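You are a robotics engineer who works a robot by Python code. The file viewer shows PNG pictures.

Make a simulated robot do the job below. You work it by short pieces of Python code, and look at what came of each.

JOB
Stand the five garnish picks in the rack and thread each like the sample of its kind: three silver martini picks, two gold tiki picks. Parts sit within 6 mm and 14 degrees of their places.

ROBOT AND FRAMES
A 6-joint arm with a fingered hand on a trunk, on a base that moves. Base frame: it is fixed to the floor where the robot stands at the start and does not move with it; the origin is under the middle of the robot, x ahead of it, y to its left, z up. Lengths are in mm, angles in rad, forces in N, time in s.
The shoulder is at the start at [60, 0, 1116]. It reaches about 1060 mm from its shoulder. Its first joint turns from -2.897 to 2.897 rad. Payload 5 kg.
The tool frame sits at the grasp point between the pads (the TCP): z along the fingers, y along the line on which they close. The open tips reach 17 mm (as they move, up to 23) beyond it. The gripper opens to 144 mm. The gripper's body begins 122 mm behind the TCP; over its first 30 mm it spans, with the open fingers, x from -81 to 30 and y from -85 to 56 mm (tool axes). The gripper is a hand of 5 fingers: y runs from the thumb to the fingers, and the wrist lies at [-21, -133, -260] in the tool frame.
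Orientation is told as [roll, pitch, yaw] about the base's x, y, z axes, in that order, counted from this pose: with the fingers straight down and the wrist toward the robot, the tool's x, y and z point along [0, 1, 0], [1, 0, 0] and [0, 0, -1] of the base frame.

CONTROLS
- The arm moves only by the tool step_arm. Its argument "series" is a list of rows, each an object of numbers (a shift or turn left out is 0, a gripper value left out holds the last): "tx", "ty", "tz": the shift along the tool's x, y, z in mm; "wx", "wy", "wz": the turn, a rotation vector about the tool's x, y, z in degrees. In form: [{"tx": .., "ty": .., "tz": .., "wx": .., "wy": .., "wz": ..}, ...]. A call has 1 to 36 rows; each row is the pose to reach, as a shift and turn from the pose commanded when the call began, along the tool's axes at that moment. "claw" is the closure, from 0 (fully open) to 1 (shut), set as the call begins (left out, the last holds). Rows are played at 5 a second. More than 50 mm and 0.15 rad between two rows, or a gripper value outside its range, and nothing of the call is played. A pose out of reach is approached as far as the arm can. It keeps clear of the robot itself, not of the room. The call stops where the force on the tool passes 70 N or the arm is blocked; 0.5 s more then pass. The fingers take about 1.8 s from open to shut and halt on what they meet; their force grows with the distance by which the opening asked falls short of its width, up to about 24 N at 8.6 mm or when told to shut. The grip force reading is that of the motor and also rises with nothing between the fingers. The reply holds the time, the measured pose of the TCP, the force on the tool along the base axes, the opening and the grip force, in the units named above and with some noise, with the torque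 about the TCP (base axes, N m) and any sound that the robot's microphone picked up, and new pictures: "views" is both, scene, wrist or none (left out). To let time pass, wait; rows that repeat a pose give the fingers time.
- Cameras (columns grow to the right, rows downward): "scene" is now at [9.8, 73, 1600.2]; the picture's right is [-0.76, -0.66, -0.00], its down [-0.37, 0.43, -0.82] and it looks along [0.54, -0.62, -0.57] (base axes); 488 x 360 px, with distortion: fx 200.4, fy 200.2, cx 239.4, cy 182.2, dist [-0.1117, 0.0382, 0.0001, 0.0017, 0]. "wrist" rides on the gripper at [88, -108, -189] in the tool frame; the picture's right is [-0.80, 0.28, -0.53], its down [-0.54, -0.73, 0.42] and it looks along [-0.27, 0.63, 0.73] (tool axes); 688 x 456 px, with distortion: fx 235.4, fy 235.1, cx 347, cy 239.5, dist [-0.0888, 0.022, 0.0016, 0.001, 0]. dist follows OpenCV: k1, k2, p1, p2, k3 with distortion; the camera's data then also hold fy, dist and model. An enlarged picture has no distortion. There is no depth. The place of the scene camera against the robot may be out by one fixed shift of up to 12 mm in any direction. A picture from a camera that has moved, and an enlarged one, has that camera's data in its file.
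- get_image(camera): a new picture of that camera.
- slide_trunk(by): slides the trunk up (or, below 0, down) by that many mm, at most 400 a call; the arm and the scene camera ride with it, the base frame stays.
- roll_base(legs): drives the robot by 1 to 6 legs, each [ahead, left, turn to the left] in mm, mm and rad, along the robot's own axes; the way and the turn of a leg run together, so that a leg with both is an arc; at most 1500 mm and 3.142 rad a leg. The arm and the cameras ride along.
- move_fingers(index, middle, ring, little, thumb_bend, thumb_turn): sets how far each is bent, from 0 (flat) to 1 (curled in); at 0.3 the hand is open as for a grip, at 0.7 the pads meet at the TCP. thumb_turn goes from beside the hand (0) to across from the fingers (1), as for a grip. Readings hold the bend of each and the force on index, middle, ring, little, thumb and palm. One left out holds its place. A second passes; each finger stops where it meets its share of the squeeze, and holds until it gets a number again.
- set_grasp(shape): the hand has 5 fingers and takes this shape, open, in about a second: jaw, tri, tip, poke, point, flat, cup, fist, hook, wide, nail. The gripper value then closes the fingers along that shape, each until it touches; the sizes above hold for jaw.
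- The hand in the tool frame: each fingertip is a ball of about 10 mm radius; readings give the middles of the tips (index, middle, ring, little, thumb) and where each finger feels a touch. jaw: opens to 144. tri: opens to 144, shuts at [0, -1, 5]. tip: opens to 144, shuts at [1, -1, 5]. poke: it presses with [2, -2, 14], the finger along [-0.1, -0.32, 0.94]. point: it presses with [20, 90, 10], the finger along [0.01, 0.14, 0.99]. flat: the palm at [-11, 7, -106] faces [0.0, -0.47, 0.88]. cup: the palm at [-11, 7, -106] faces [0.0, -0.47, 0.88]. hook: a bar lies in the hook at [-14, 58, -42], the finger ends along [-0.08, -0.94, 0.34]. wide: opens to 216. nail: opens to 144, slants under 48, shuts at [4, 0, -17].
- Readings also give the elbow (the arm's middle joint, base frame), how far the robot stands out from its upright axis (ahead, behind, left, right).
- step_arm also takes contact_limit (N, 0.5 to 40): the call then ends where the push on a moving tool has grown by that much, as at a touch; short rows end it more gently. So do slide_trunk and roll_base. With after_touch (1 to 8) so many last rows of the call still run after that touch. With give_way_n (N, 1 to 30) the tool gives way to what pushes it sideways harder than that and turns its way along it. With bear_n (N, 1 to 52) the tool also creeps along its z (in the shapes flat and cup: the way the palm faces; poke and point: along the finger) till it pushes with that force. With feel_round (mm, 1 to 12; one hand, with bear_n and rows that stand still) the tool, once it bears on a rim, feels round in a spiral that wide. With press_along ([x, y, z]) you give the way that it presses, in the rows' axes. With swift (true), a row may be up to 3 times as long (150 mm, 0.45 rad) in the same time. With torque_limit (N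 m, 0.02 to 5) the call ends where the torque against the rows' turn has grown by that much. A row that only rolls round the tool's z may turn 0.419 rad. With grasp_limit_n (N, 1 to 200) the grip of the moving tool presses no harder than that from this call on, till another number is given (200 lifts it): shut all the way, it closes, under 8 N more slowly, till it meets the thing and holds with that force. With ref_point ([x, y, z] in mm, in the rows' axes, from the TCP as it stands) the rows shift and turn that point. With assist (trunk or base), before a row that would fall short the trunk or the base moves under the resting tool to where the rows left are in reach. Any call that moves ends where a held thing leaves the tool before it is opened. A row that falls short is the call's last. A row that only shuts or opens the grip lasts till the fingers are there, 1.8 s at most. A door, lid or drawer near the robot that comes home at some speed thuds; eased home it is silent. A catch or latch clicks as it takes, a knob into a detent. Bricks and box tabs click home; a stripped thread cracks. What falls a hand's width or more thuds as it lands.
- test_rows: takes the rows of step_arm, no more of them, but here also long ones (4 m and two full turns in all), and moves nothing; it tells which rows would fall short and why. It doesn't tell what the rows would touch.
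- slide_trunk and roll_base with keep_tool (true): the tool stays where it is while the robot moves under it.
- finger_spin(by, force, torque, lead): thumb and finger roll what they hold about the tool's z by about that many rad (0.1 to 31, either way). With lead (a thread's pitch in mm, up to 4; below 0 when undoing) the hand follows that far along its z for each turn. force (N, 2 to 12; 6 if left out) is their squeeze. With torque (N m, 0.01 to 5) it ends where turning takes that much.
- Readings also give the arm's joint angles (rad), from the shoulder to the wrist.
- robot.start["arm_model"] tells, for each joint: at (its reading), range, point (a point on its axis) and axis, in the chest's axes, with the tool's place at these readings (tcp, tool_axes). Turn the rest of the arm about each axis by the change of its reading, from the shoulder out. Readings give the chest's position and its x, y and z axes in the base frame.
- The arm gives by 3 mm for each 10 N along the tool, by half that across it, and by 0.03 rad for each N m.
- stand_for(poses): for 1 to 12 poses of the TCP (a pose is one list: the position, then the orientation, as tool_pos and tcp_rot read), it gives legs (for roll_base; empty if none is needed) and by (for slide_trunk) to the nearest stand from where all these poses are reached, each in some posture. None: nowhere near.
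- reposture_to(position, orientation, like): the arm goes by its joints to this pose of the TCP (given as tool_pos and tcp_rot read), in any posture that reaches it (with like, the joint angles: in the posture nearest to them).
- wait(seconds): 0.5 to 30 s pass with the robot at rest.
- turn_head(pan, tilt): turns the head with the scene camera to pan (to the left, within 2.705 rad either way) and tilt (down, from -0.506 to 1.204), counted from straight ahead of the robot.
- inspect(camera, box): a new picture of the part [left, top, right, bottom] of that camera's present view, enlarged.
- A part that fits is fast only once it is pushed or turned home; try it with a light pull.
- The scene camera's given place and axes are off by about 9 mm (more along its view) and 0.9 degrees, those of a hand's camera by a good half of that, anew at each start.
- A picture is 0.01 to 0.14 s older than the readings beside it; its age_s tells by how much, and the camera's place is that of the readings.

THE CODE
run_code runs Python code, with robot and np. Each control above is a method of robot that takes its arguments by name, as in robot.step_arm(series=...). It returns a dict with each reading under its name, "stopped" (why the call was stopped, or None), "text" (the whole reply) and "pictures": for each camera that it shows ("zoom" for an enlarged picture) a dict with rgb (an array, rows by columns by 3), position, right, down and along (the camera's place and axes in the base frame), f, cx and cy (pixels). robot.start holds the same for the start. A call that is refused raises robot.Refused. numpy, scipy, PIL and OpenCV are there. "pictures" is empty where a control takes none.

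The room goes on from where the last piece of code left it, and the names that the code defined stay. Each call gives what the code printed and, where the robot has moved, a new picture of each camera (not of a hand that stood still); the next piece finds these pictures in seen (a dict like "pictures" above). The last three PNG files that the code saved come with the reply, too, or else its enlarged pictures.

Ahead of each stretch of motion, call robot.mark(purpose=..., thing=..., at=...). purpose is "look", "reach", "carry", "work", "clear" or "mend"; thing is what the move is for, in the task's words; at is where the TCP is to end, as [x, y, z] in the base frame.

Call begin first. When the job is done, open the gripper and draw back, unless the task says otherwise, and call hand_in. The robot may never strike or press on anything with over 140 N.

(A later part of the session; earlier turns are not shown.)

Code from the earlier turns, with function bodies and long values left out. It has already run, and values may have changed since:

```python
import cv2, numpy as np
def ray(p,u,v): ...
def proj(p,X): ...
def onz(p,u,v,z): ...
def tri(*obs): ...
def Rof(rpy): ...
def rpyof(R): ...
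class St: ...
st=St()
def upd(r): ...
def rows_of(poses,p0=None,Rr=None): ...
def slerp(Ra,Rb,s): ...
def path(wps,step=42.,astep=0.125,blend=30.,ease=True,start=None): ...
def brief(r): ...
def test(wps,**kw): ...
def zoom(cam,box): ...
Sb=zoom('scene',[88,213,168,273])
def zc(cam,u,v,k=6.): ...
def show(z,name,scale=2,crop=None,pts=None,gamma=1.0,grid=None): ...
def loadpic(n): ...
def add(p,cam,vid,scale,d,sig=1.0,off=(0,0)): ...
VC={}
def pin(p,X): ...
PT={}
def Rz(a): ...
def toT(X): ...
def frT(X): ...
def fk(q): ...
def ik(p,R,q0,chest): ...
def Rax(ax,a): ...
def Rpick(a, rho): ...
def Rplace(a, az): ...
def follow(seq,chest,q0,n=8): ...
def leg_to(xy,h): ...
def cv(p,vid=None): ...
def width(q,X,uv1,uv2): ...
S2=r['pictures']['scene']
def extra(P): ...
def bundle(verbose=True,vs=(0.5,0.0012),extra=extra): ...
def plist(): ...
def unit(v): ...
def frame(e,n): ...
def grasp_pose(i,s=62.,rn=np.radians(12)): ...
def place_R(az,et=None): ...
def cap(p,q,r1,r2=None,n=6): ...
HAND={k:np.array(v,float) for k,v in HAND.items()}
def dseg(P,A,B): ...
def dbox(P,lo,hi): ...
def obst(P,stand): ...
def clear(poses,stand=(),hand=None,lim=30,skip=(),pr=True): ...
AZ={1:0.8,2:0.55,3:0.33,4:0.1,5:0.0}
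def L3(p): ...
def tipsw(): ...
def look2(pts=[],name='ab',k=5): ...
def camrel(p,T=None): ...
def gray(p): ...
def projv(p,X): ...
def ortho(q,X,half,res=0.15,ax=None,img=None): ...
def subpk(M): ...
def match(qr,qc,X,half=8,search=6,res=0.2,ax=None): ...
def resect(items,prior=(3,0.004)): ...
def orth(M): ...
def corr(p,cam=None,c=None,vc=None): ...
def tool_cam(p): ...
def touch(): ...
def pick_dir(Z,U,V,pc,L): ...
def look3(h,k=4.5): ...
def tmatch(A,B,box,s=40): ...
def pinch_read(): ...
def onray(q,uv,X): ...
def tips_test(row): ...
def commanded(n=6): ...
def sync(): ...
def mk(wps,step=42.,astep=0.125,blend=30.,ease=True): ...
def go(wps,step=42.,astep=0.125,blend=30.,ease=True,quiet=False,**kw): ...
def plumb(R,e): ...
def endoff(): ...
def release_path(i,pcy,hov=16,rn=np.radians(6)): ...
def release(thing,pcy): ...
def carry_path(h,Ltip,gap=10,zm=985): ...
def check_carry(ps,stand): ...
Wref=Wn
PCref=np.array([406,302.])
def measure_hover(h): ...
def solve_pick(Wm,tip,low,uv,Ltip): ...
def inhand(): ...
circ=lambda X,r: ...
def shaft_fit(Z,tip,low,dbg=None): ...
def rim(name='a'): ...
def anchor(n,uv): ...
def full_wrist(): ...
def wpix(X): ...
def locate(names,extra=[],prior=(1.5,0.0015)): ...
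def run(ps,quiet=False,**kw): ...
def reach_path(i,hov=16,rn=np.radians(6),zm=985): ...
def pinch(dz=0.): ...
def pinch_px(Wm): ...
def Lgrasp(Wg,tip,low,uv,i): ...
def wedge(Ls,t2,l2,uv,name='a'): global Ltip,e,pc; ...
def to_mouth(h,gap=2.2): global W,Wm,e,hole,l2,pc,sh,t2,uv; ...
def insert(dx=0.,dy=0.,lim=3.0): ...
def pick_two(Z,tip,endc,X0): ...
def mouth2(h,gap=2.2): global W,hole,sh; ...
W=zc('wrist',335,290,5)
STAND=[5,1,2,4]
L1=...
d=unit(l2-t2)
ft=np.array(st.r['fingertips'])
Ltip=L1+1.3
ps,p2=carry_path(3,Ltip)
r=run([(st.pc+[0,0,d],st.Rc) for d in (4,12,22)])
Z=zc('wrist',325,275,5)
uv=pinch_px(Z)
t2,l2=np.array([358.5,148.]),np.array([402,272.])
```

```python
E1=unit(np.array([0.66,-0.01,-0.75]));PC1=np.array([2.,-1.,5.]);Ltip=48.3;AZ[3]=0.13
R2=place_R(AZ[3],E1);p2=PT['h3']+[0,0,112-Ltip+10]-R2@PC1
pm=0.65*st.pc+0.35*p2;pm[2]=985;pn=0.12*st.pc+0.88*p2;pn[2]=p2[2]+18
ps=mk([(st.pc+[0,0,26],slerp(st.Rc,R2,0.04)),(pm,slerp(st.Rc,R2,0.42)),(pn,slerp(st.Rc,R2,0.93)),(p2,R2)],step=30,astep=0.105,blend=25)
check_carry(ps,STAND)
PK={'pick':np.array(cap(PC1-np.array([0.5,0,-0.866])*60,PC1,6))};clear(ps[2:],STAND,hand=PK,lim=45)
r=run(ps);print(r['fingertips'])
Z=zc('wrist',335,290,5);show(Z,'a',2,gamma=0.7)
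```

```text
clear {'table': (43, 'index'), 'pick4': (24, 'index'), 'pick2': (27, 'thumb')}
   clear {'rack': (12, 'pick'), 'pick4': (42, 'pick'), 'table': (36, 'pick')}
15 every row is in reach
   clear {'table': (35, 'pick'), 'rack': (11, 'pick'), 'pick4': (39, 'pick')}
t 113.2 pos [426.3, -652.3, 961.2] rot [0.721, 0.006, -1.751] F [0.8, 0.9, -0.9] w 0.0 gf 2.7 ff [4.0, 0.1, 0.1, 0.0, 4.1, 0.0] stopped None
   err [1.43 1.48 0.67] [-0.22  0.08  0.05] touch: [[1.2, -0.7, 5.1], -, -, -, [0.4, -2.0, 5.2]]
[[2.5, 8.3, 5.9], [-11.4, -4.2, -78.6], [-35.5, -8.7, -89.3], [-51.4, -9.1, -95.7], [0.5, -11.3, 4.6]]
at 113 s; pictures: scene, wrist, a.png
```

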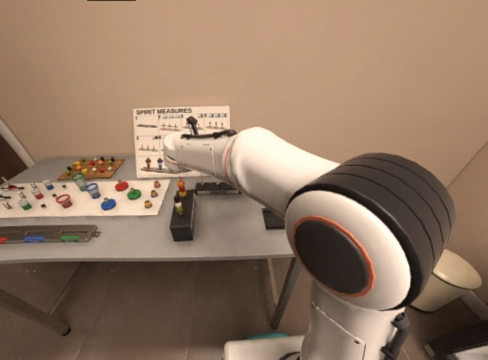

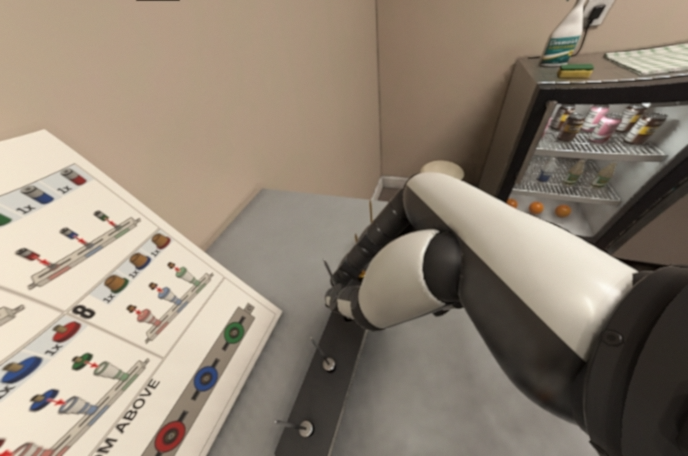

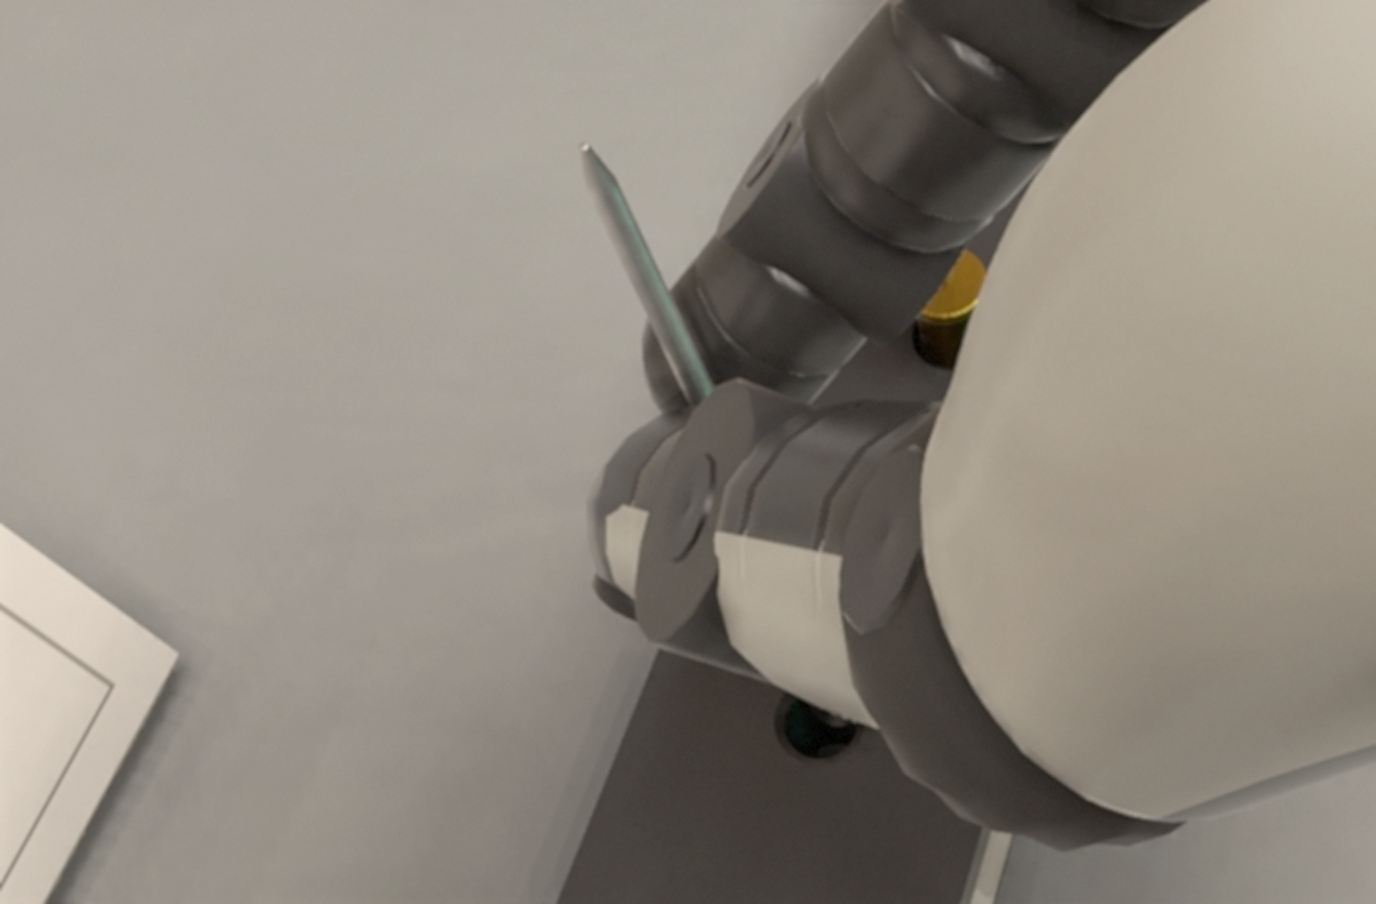

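```python
Zs=[zc('wrist',335,290,5) for i in range(4)];Wm=Zs[0];im=np.clip(np.mean([z['rgb'] for z in Zs],0)*1.8,0,255).astype(np.uint8)
t2,l2=shaft_fit(Wm,(293,74),(349,198));print(t2,l2)
LOC=['cRed','cBlue','cGreen','scrL','h3']
sh=locate(LOC[:4]);hole=PT['h3']-sh(PT['h3']);print(pin(cv(Wm),hole))
show(im,'a',10,crop=(375,325,455,395),grid=10,gamma=0.6,pts=[pin(cv(Wm),X) for X in circ(hole,6)])
show(im,'b',5,crop=(260,50,400,230),grid=10,gamma=0.8,pts=[t2,l2])
```

```text
shaft fit [-0.95  2.76  8.13] inliers 0.71
[292.13  74.39] [350.65 197.25]
   cRed 0.99 [-2.69  3.47]   cBlue 0.99 [0.31 0.23]   cGreen 0.87 [ 0.51 -0.06]
   shift at tcp [ 1.15 -0.15 -1.41] rot [-0.02  0.    0.01] res [ 0.17 -0.08 -0.18  0.18 -0.01 -0.06]
[412.13 358.46]
at 113 s; pictures: a.png, b.png
```

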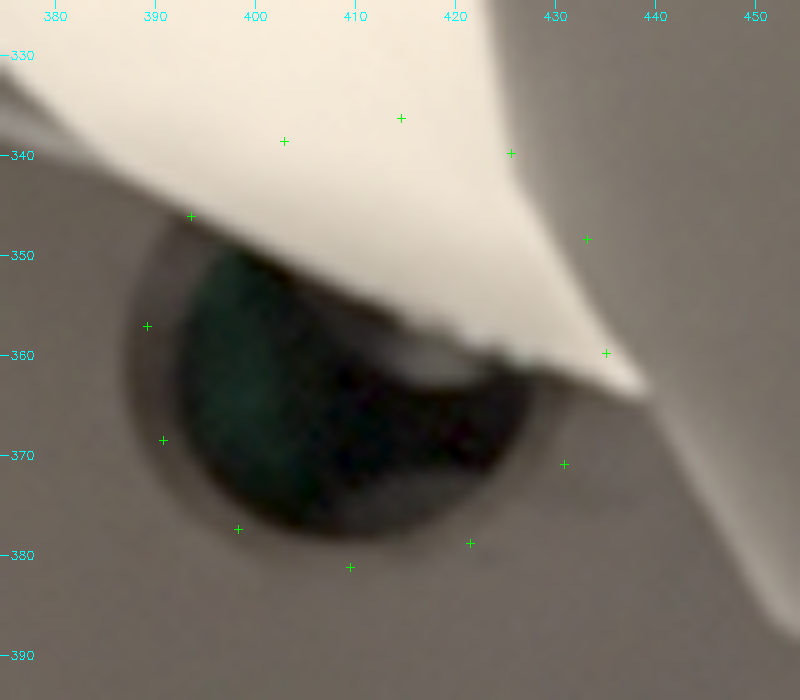

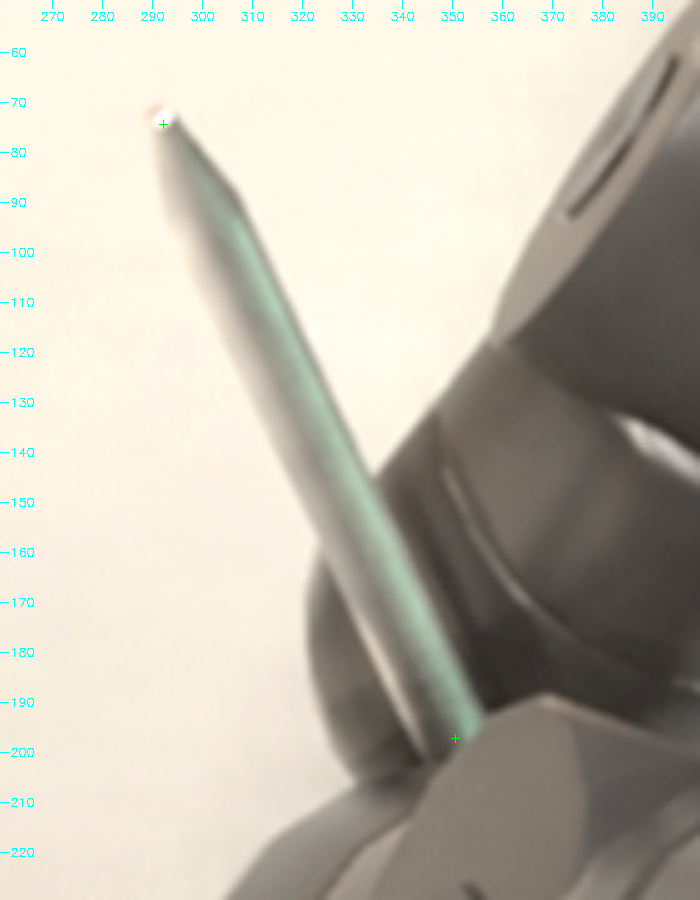

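```python
pc,e,Ltip=pick_two(Wm,(292,73.5),(420.3,345.8),pinch_read())
sh=locate(LOC[:4],extra=[(Wm,PT['h3'],409.7,359.)]);hole=PT['h3']-sh(PT['h3']);print(pin(cv(Wm),hole))
print(endoff(),'tilt',np.degrees(toT(st.R@e)[:2]),'true-cmd',toT(sh(st.p)+st.p-st.pc))
```

```text
pc [ 1.18 -1.46  5.23] res [ 0.   -0.01  0.02 -0.02] e [ 0.73 -0.02 -0.68] a 43.0927944550622 L 49.62660468653928
   cRed 0.99 [-2.69  3.47]   cBlue 0.99 [0.31 0.23]   cGreen 0.87 [ 0.51 -0.06]
   shift at tcp [ 0.57 -0.14 -0.74] rot [-0.03  0.01 -0.  ] res [ 0.15 -0.01  0.23 -0.27 -0.24  0.16 -0.16  0.05]
[410.28 358.96]
[-4.54  0.71 10.84] tilt [5.56 0.96] true-cmd [ 2.    1.34 -0.07]
at 113 s; pictures: 329_zoom.png, 330_zoom.png, 331_zoom.png
```

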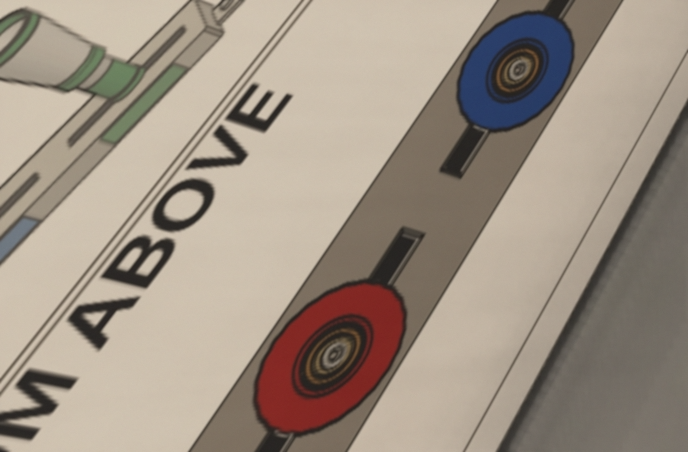

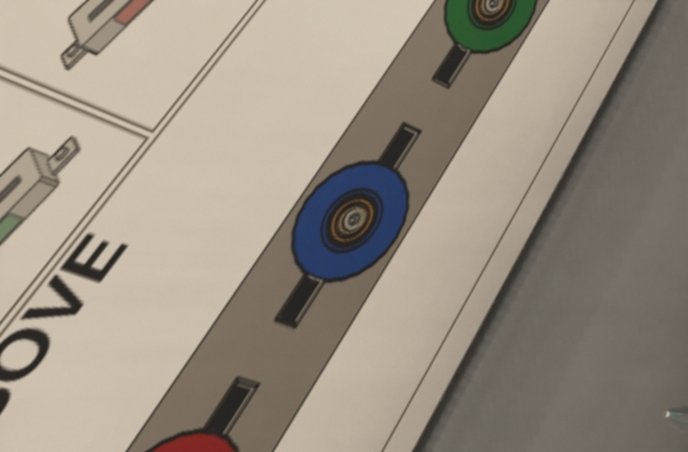

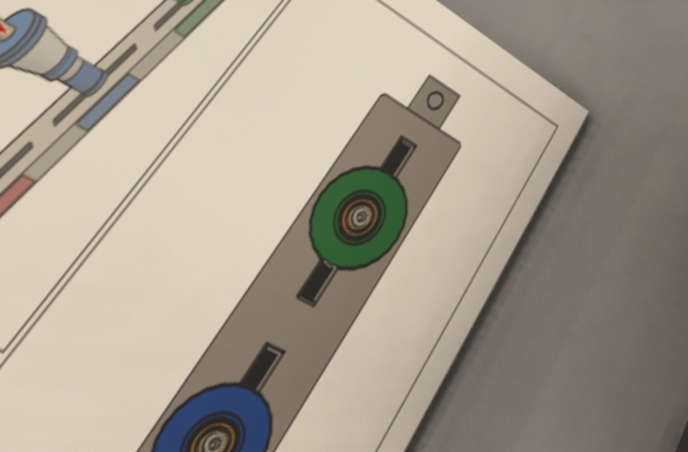

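```python
Rv=plumb(st.R,e);pv=PT['h3']+[0,0,2.5]-Rv@(pc-e*(112-Ltip));clear([(pv,Rv),(pv-[0,0,22],Rv)],STAND,lim=45)
LOC=['cRed','cBlue','cGreen'];BIAS=frT([1.3,0.3,-0.6])
mouth2(3,gap=2.5)
print(pin(cv(W),hole),pin(tool_cam(W),pc-e*(111-Ltip)))
```

```text
clear {'pick2': (28, 'thumb'), 'pick4': (22, 'index'), 'martTip': (26, 'wrist'), 'rack': (34, 'thumb')}
t 114.0 pos [425.6, -653.3, 952.8] rot [0.818, 0.021, -1.749] F [-0.4, -0.4, -0.2] w 0.0 gf 3.3 ff [3.9, 0.0, 0.0, 0.1, 3.7, 0.0] stopped None
   err [2.05 1.16 0.24] [-0.18  0.11  0.07] touch: [[0.6, 0.6, 5.9], -, -, -, [0.8, -1.5, 4.9]]
tip moved (array([-0.7 , -1.18], dtype=float32), 0.9521285891532898)
   cRed 0.99 [-7.06  1.27]   cBlue 0.99 [-3.66 -1.22]   cGreen 0.88 [-3.45 -1.35]
   shift at tcp [ 0.16 -0.16 -1.59] rot [-0.02  0.02  0.01] res [ 0.17 -0.05 -0.19  0.16  0.01 -0.06]
end off [0.85 0.72 1.75] true-cmd [ 2.22  0.99 -1.35]
[426.68 348.82] [420.3 345.8]
at 114 s; pictures: scene, wrist, a.png
```

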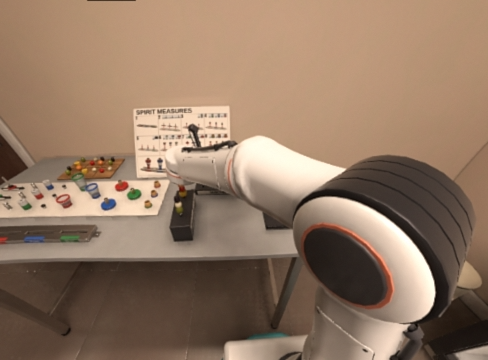

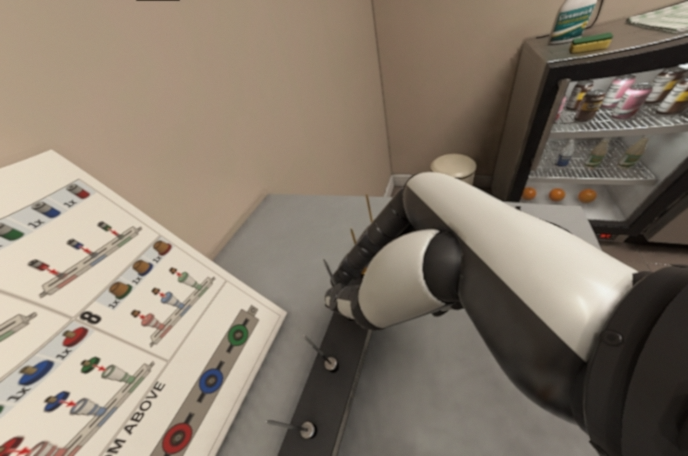

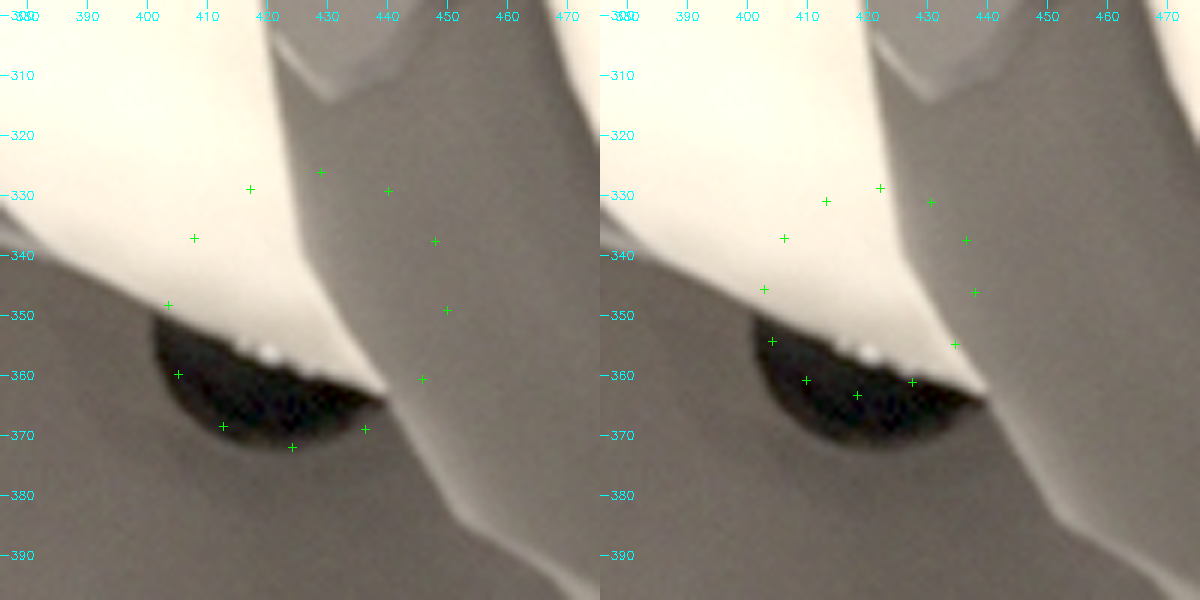

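```python
sh=locate(LOC,extra=[(W,PT['h3'],424.1,349.3)]);hole=PT['h3']-sh(PT['h3']);o=endoff();print(o)
r=insert(-o[0]*0.8,-o[1]*0.8)
sh=locate(LOC);hole=PT['h3']-sh(PT['h3']);print(endoff())
W2=zc('wrist',335,290,5);show(W2,'a',2,gamma=0.7,pts=[pin(tool_cam(W2),pc+e*s) for s in (Ltip,0)]+[pin(cv(W2),hole+[0,0,93])])
```

```text
cRed 0.99 [-7.06  1.27]   cBlue 0.99 [-3.66 -1.22]   cGreen 0.88 [-3.45 -1.35]
   shift at tcp [-0.47 -0.15 -1.  ] rot [-0.02  0.02 -0.01] res [ 0.18 -0.    0.23 -0.23 -0.25  0.14 -0.15  0.05]
[0.22 0.72 2.34]
!! stopped in row 9: the force on the tool changed by as much as was asked; the commanded pose now lies on the row's line, as far along as the tool got
t 116.6 pos [423.8, -654.0, 932.2] rot [0.816, 0.021, -1.748] F [0.0, 0.0, 1.3] w 0.0 gf 2.6 ff [4.1, 0.0, 0.1, 0.1, 4.1, 0.1] stopped stopped in row 9: the force on the tool changed by as much as was asked; the commanded pose now lies on the row's line, as far along as the tool got
end off [ -1.53  -0.33 -18.27]
   cRed 0.98 [-7.07  1.57]   cBlue 0.99 [-2.51 -2.48]   cGreen 0.88 [-2.14 -3.45]
   shift at tcp [ 1.19  0.17 -2.49] rot [-0.01  0.01  0.  ] res [ 0.14 -0.09 -0.25  0.16  0.03 -0.02]
[  0.14   0.02 -19.76]
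at 117 s; pictures: scene, wrist, a.png
```

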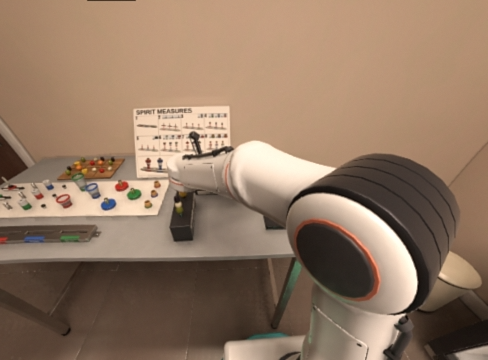

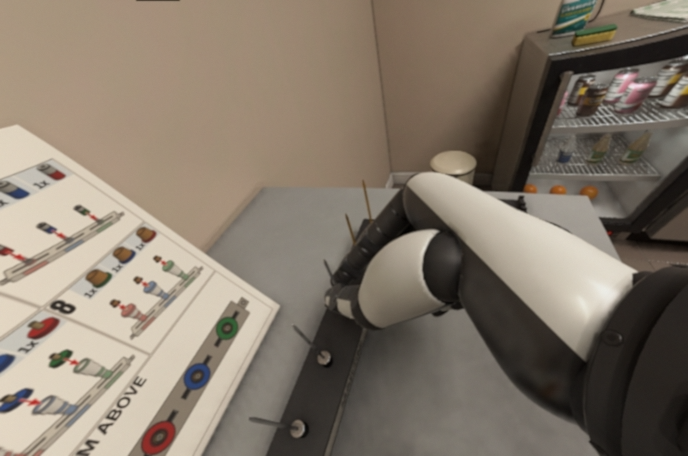

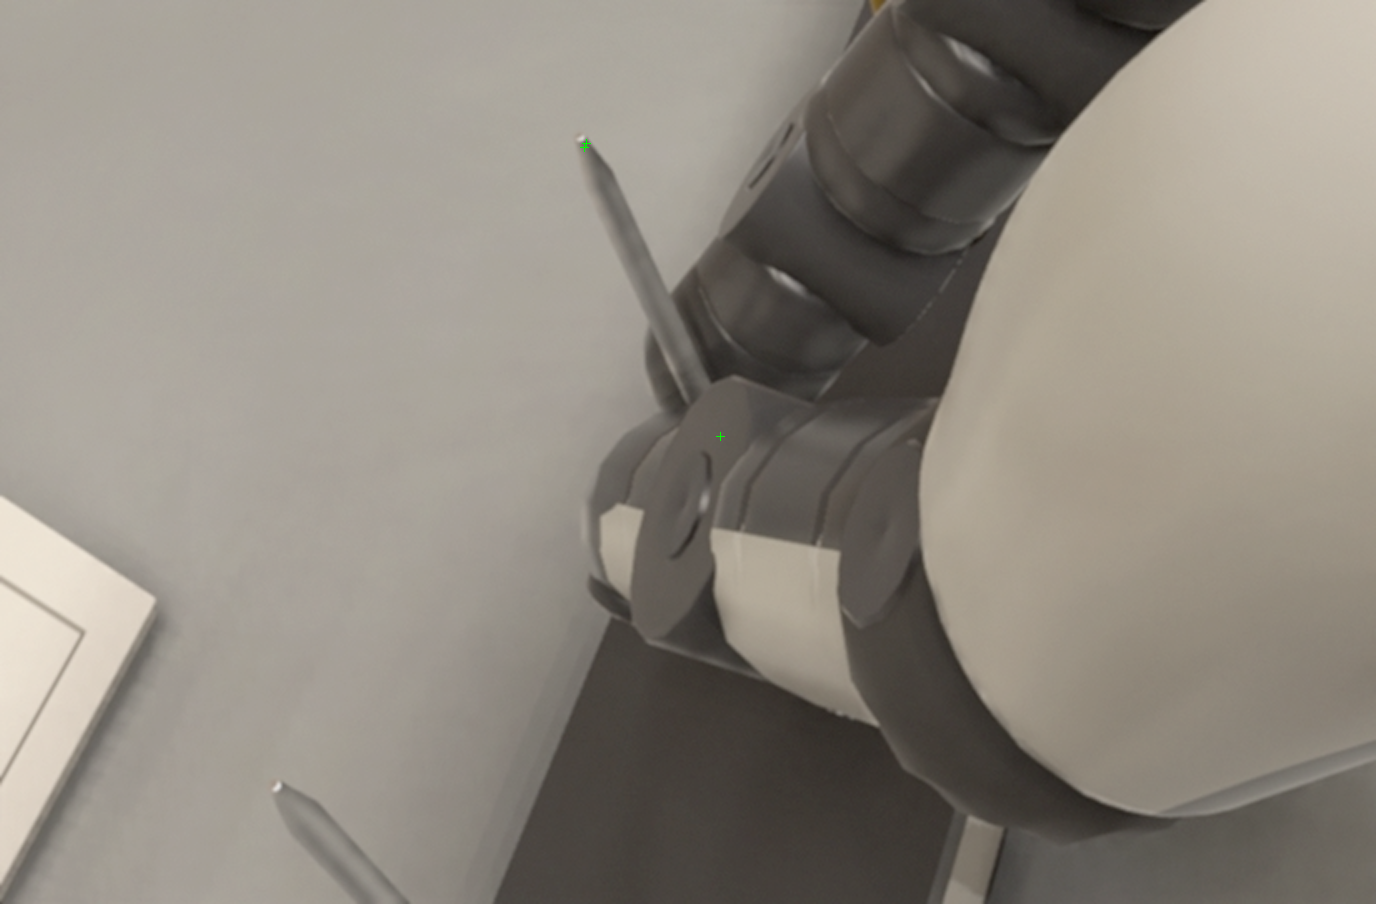

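```python
r=release('silver martini pick',pc[1]);STAND=[1,2,3,4,5]
sh=locate(LOC)
W2=zc('wrist',300,310,1.8)
show(W2,'a',2,gamma=0.7,pts=[pin(cv(W2),PT[f'h{h}']-sh(PT[f'h{h}'])+[0,0,z]) for h in range(1,6) for z in (13,93)])
print(st.r['text'])
print(robot.start['arm_model'])
print({k:v.shape for k,v in HAND.items()})
```

```text
t 118.5 pos [394.6, -649.0, 943.0] rot [0.816, 0.02, -1.749] F [0.6, -0.3, 0.4] w 5.5 gf 0.1 ff [0.1, 0.0, 0.0, 0.1, 0.0, 0.1] stopped None
   err [ 0.47 -0.55  0.13] [-0.25  0.27  0.03] None
   cRed 0.99 [-1.17 -4.07]   cBlue 0.99 [ 1.22 -4.75]   cGreen 0.89 [ 0.56 -4.04]
   shift at tcp [ 0.52  0.76 -1.12] rot [-0.01  0.01  0.02] res [ 0.19 -0.04 -0.24  0.13  0.01 -0.05]
t: 118.5
tool_pos: [394.6, -649.0, 943.0]
tcp_rot: [0.816, 0.02, -1.749]
wrist_force: [0.6, -0.3, 0.4]
ft_torque: [0.02, -0.02, -0.02]
grip_width: 5.5
grip_force: 0.1
shape: tip
bend: [0.67, 0.93, 0.95, 0.96, 0.68, 1.0]
finger forces: [0.1, 0.0, 0.0, 0.1, 0.0, 0.1]
fingertips: [[1.0, 14.0, 6.2], [-12.0, -4.6, -66.2], [-34.8, -10.6, -79.0], [-52.0, -12.0, -87.8], [-0.1, -14.9, 4.9]]
joint angles: [-0.63, 0.042, 0.0, 1.984, -1.478, 1.403, 2.55]
elbow: [-133.1, -646.7, 1256.0]
joints allow a turn about the tool's z of: [1.571, -1.571]
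trunk travel left (down, up): [-311.0, 279.0]
robot x, y, heading: [-241.6, -656.7, -0.198]
stands out: [646.0, 319.0, 325.0, 319.0]
chest position: [-244.1, -655.1, 901.5]
chest axes: [[0.9794, -0.2019, -0.0006], [0.2019, 0.9794, -0.0009], [0.0008, 0.0008, 1.0]]
head pan, tilt: [-0.052, 0.648]
{'at': [2.13105, 0.03107, 0.0, 1.72683, -0.20717, 2.15758, -2.8873], 'range': [[-2.86234, 2.86234], [-1.46608, 2.05949], [0.0, 0.0], [0.03491, 2.56563], [-2.86234, 2.86234], [-2.86234, 2.86234], [-3.00197, 3.00197]], 'point': [[60.8, 0.5, -171.4], [61.0, 0.6, 0.2], [59.3, -2.1, 106.3], [34.6, -41.6, 352.6], [-37.8, -157.1, 366.7], [-183.5, -389.3, 315.1], [-141.4, -389.4, 259.1]], 'axis': [[-0.0009, -0.0006, -1.0], [0.8471, -0.5314, -0.0004], [0.0, 0.0, 0.0], [0.8471, -0.5314, -0.0004], [-0.5223, -0.8324, -0.1851], [0.4741, -0.8387, -0.2679], [0.6012, -0.0012, -0.7991]], 'slides': [False, False, False, False, False, False, False], 'tcp': [-50.3, -368.4, 54.8], 'tool_axes': [[0.0008, 1.0, -0.0009], [1.0, -0.0008, -0.0008], [-0.0008, -0.0009, -1.0]]}
{'thumb': (18, 4), 'index': (18, 4), 'curl': (54, 4), 'palm': (24, 4), 'wrist': (12, 4), 'cam': (7, 4)}
at 118 s; pictures: scene, wrist, a.png
```

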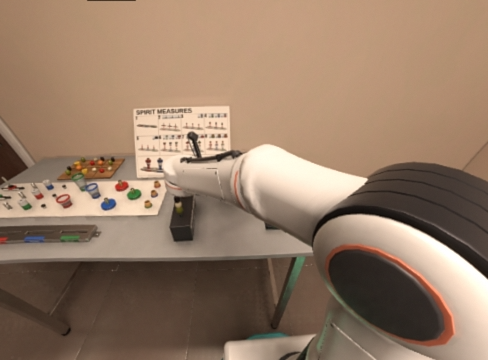

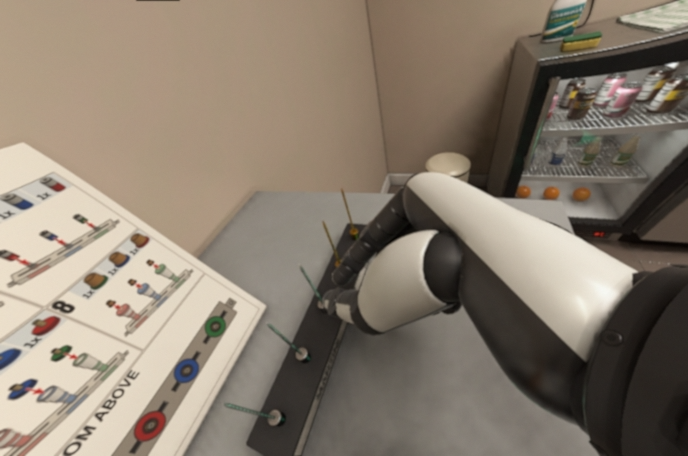

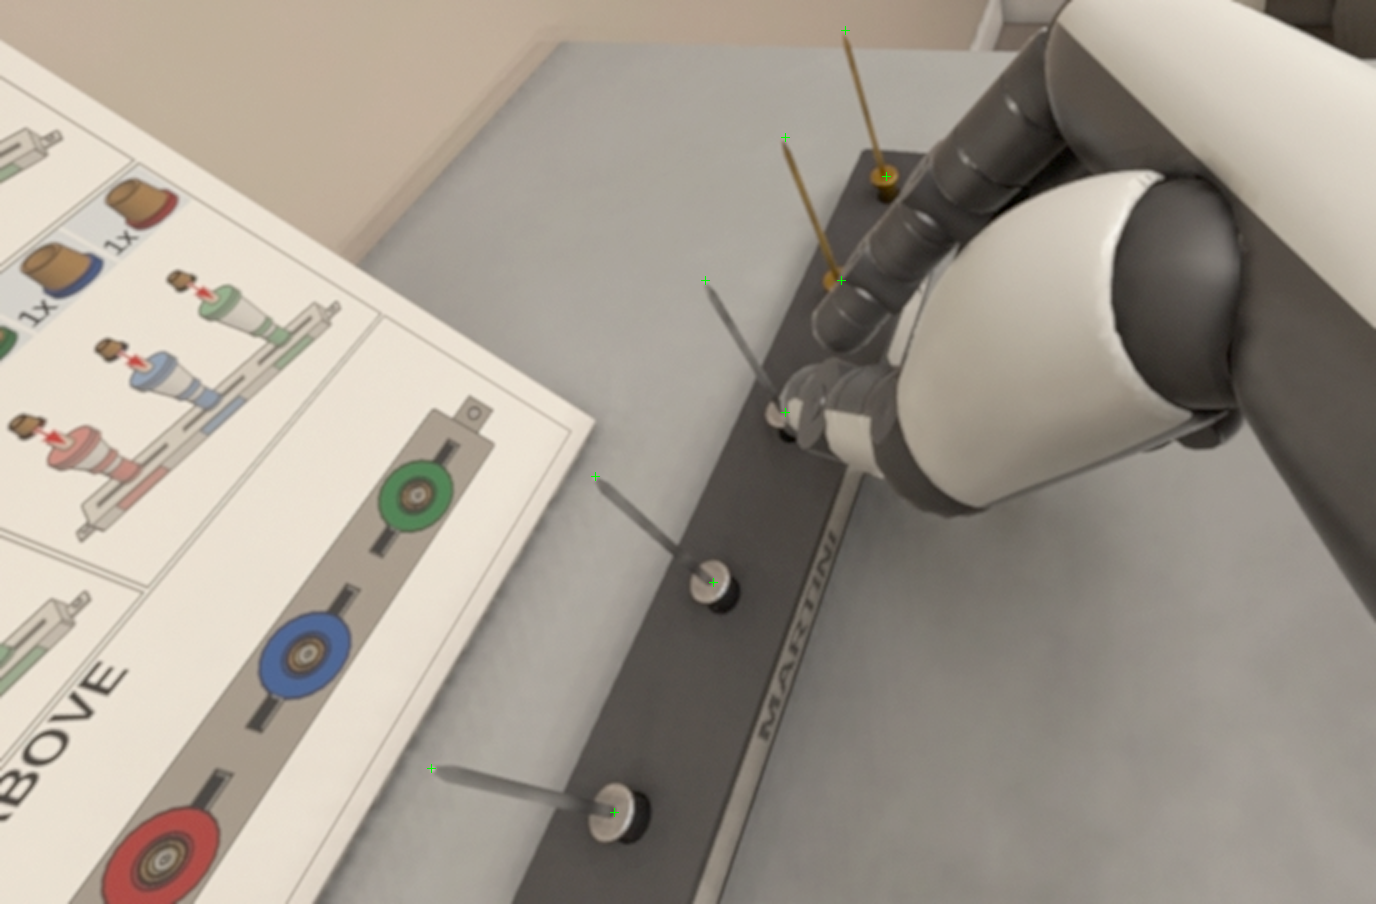

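```python
Sc=zc('scene',90,168,6);show(Sc,'a',3,gamma=0.8)
show(Sb,'b',3,gamma=0.8)
Sd=zc('scene',181,200,6);show(Sd,'c',3,gamma=0.8)
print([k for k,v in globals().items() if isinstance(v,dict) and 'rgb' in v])
```

```text
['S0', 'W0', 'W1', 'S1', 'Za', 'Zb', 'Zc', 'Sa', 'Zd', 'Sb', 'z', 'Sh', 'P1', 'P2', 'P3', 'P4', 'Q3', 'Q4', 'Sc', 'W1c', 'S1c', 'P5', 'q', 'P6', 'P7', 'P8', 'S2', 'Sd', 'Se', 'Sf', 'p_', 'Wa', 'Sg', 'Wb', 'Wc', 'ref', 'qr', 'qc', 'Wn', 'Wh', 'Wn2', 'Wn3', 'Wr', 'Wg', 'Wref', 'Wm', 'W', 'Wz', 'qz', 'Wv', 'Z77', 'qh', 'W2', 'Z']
at 118 s; pictures: a.png, b.png, c.png
```

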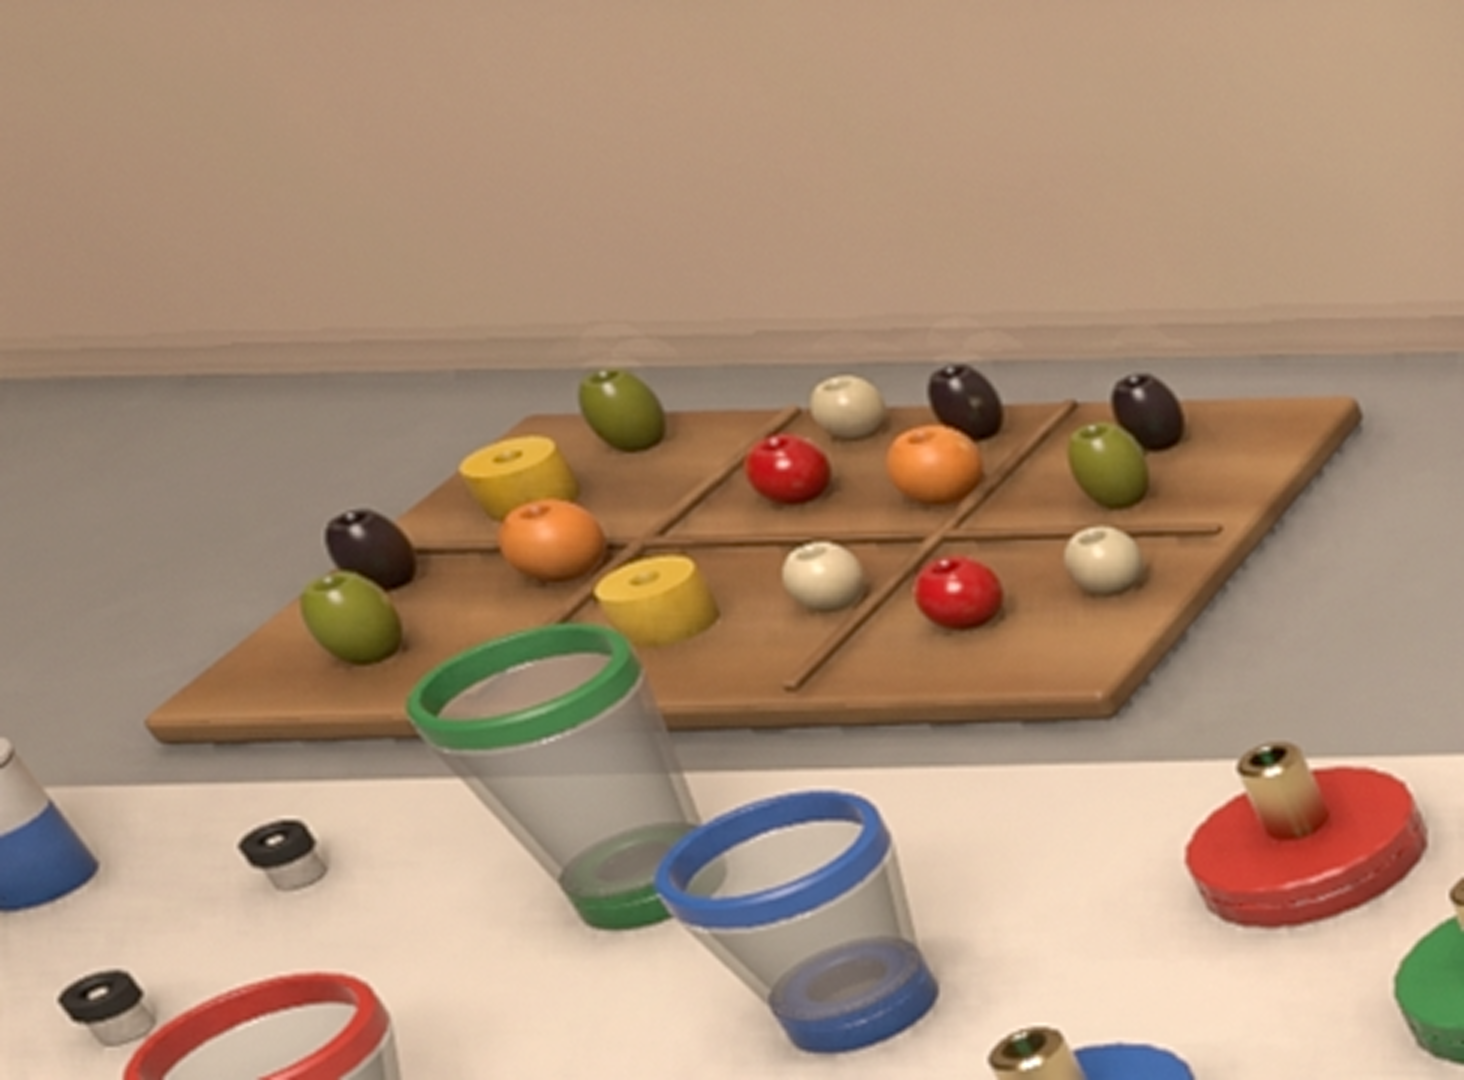

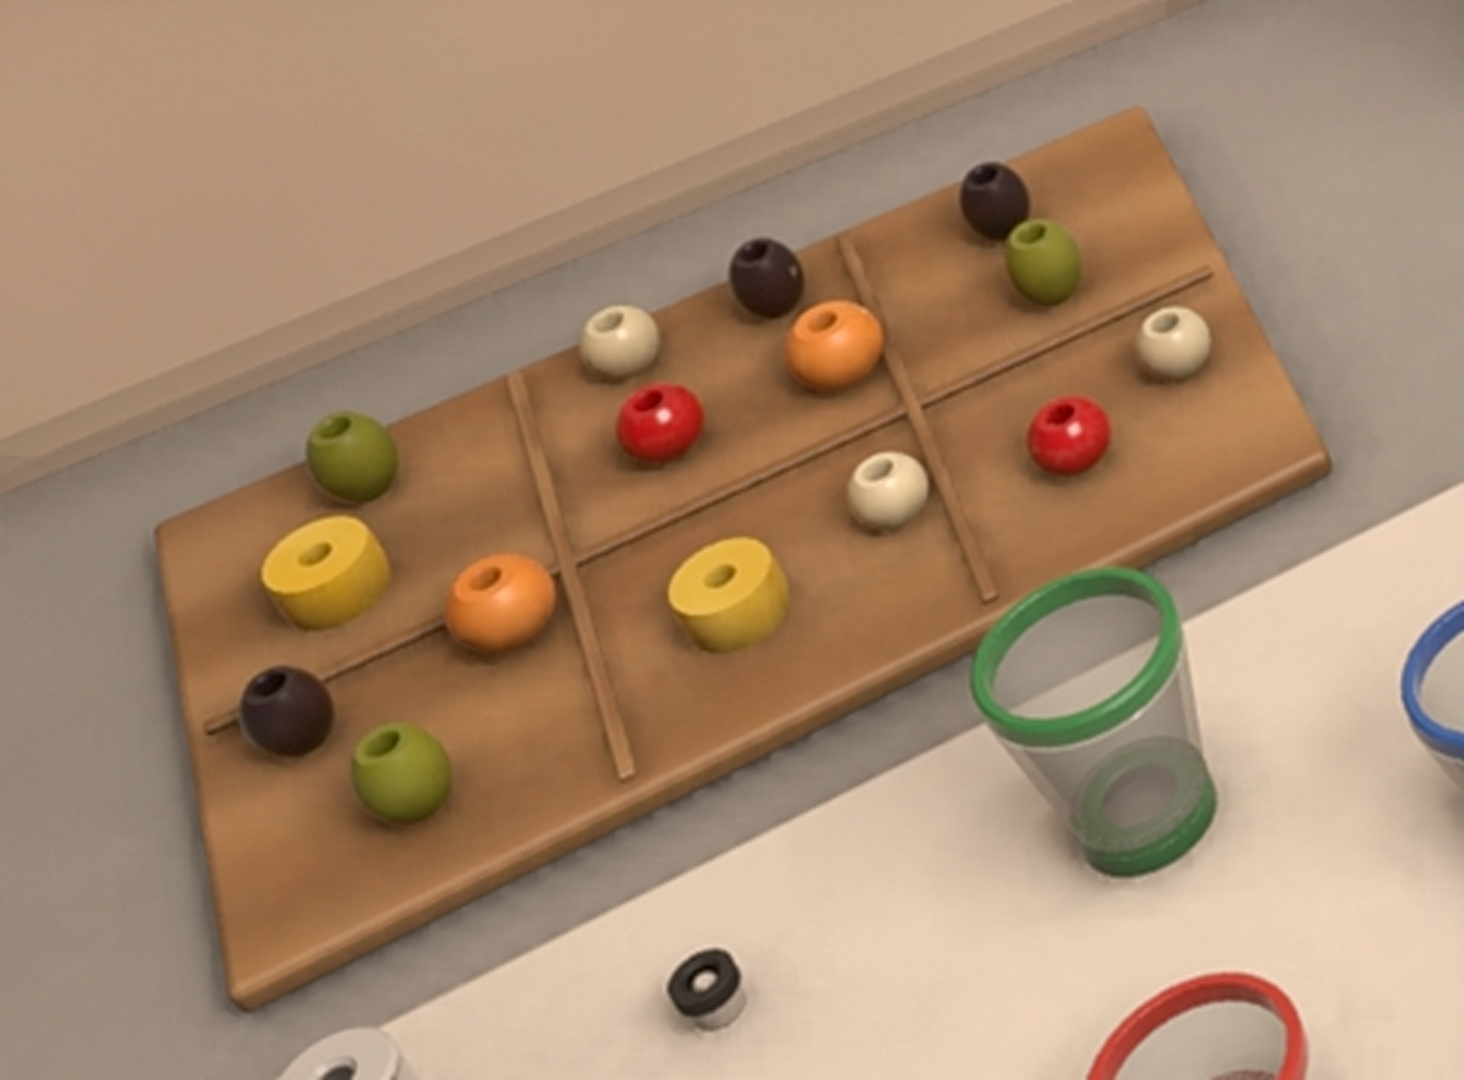

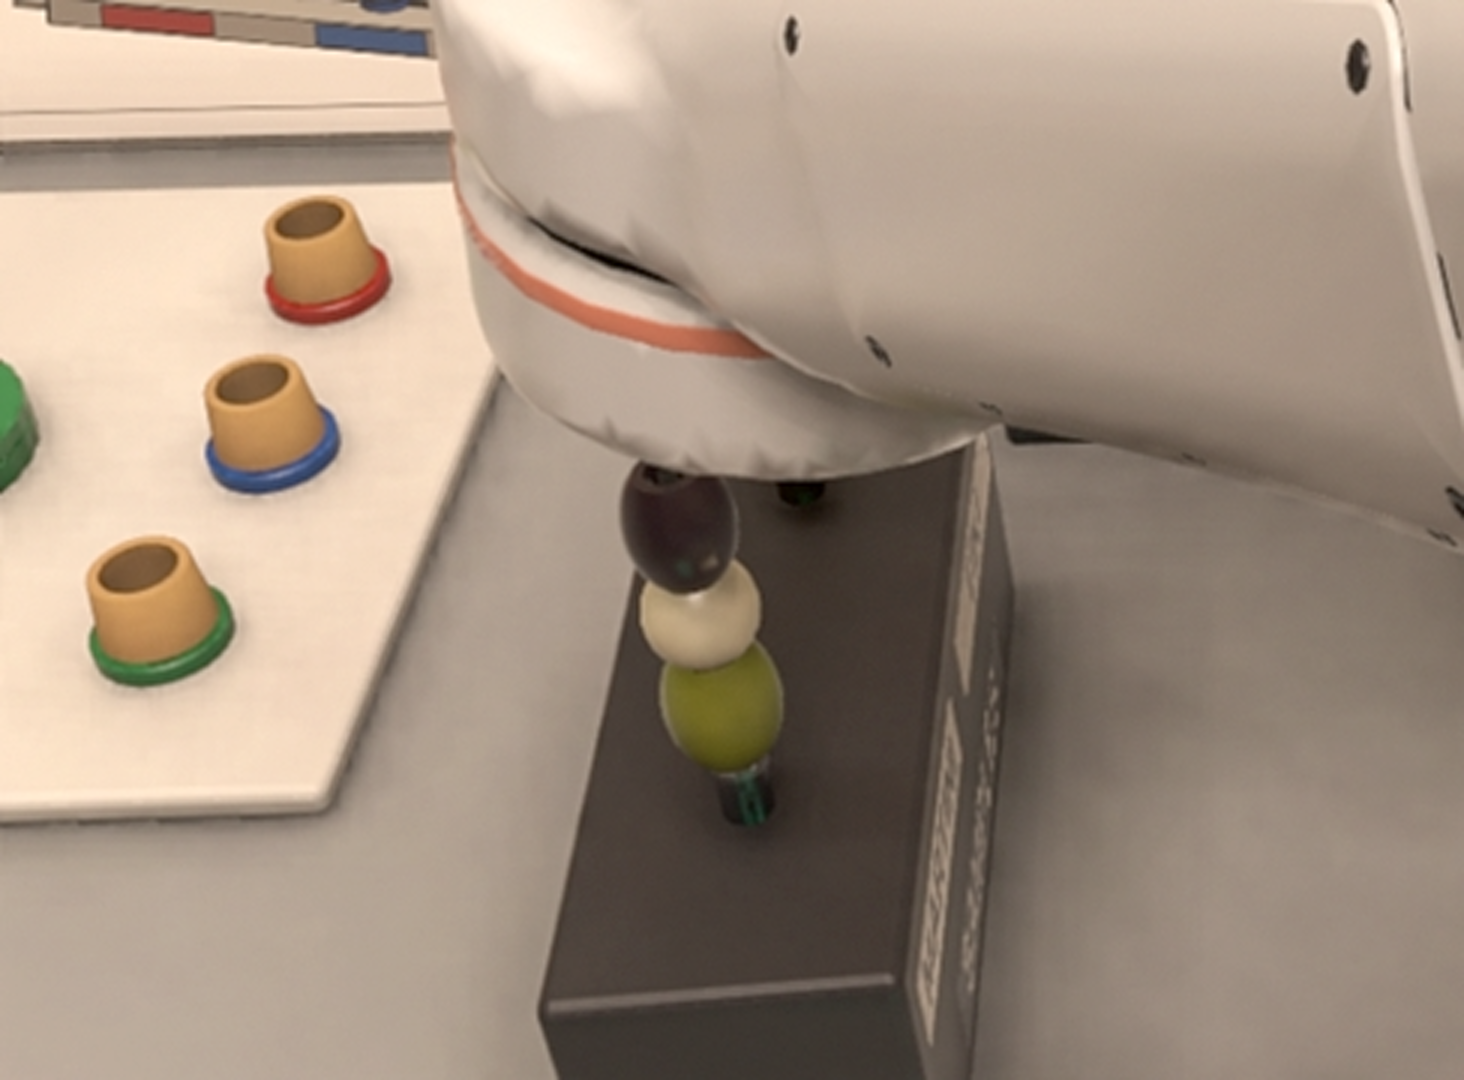

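```python
hb=dict(G1=(335,428),P1=(315,554),B1=(268,685),G2=(380,743),O1=(485,579),P2=(720,576),C1=(649,402),N1=(608,323),B2=(754,250),O2=(823,320),N2=(877,467),C2=(1060,413),N3=(1164,322),G3=(1031,235),B3=(985,176))
hc=dict(G1=(603,376),P1=(508,458),B1=(350,516),G2=(330,580),O1=(535,510),P2=(644,579),C1=(775,443),N1=(836,385),B2=(950,371),O2=(922,434),N2=(812,549),C2=(948,566),N3=(1095,535),G3=(1093,430),B3=(1133,381))
print(VC.keys(),Sc['position'],S2['position'],Sc['along'],S2['along'],Sb.get('cam'))
d3=lambda p:((p[0]+.5)/3-.5,(p[1]+.5)/3-.5)
```

```text
dict_keys(['s1', 'w0', 'w1', 'w3', 's2', 'w4', 'w5']) [-167.  -516.4 1381.1] [-166.5 -517.5 1381.2] [ 0.77 -0.2  -0.6 ] [ 0.77 -0.2  -0.6 ] scene
at 118 s; pictures: none, as the robot has not moved
```

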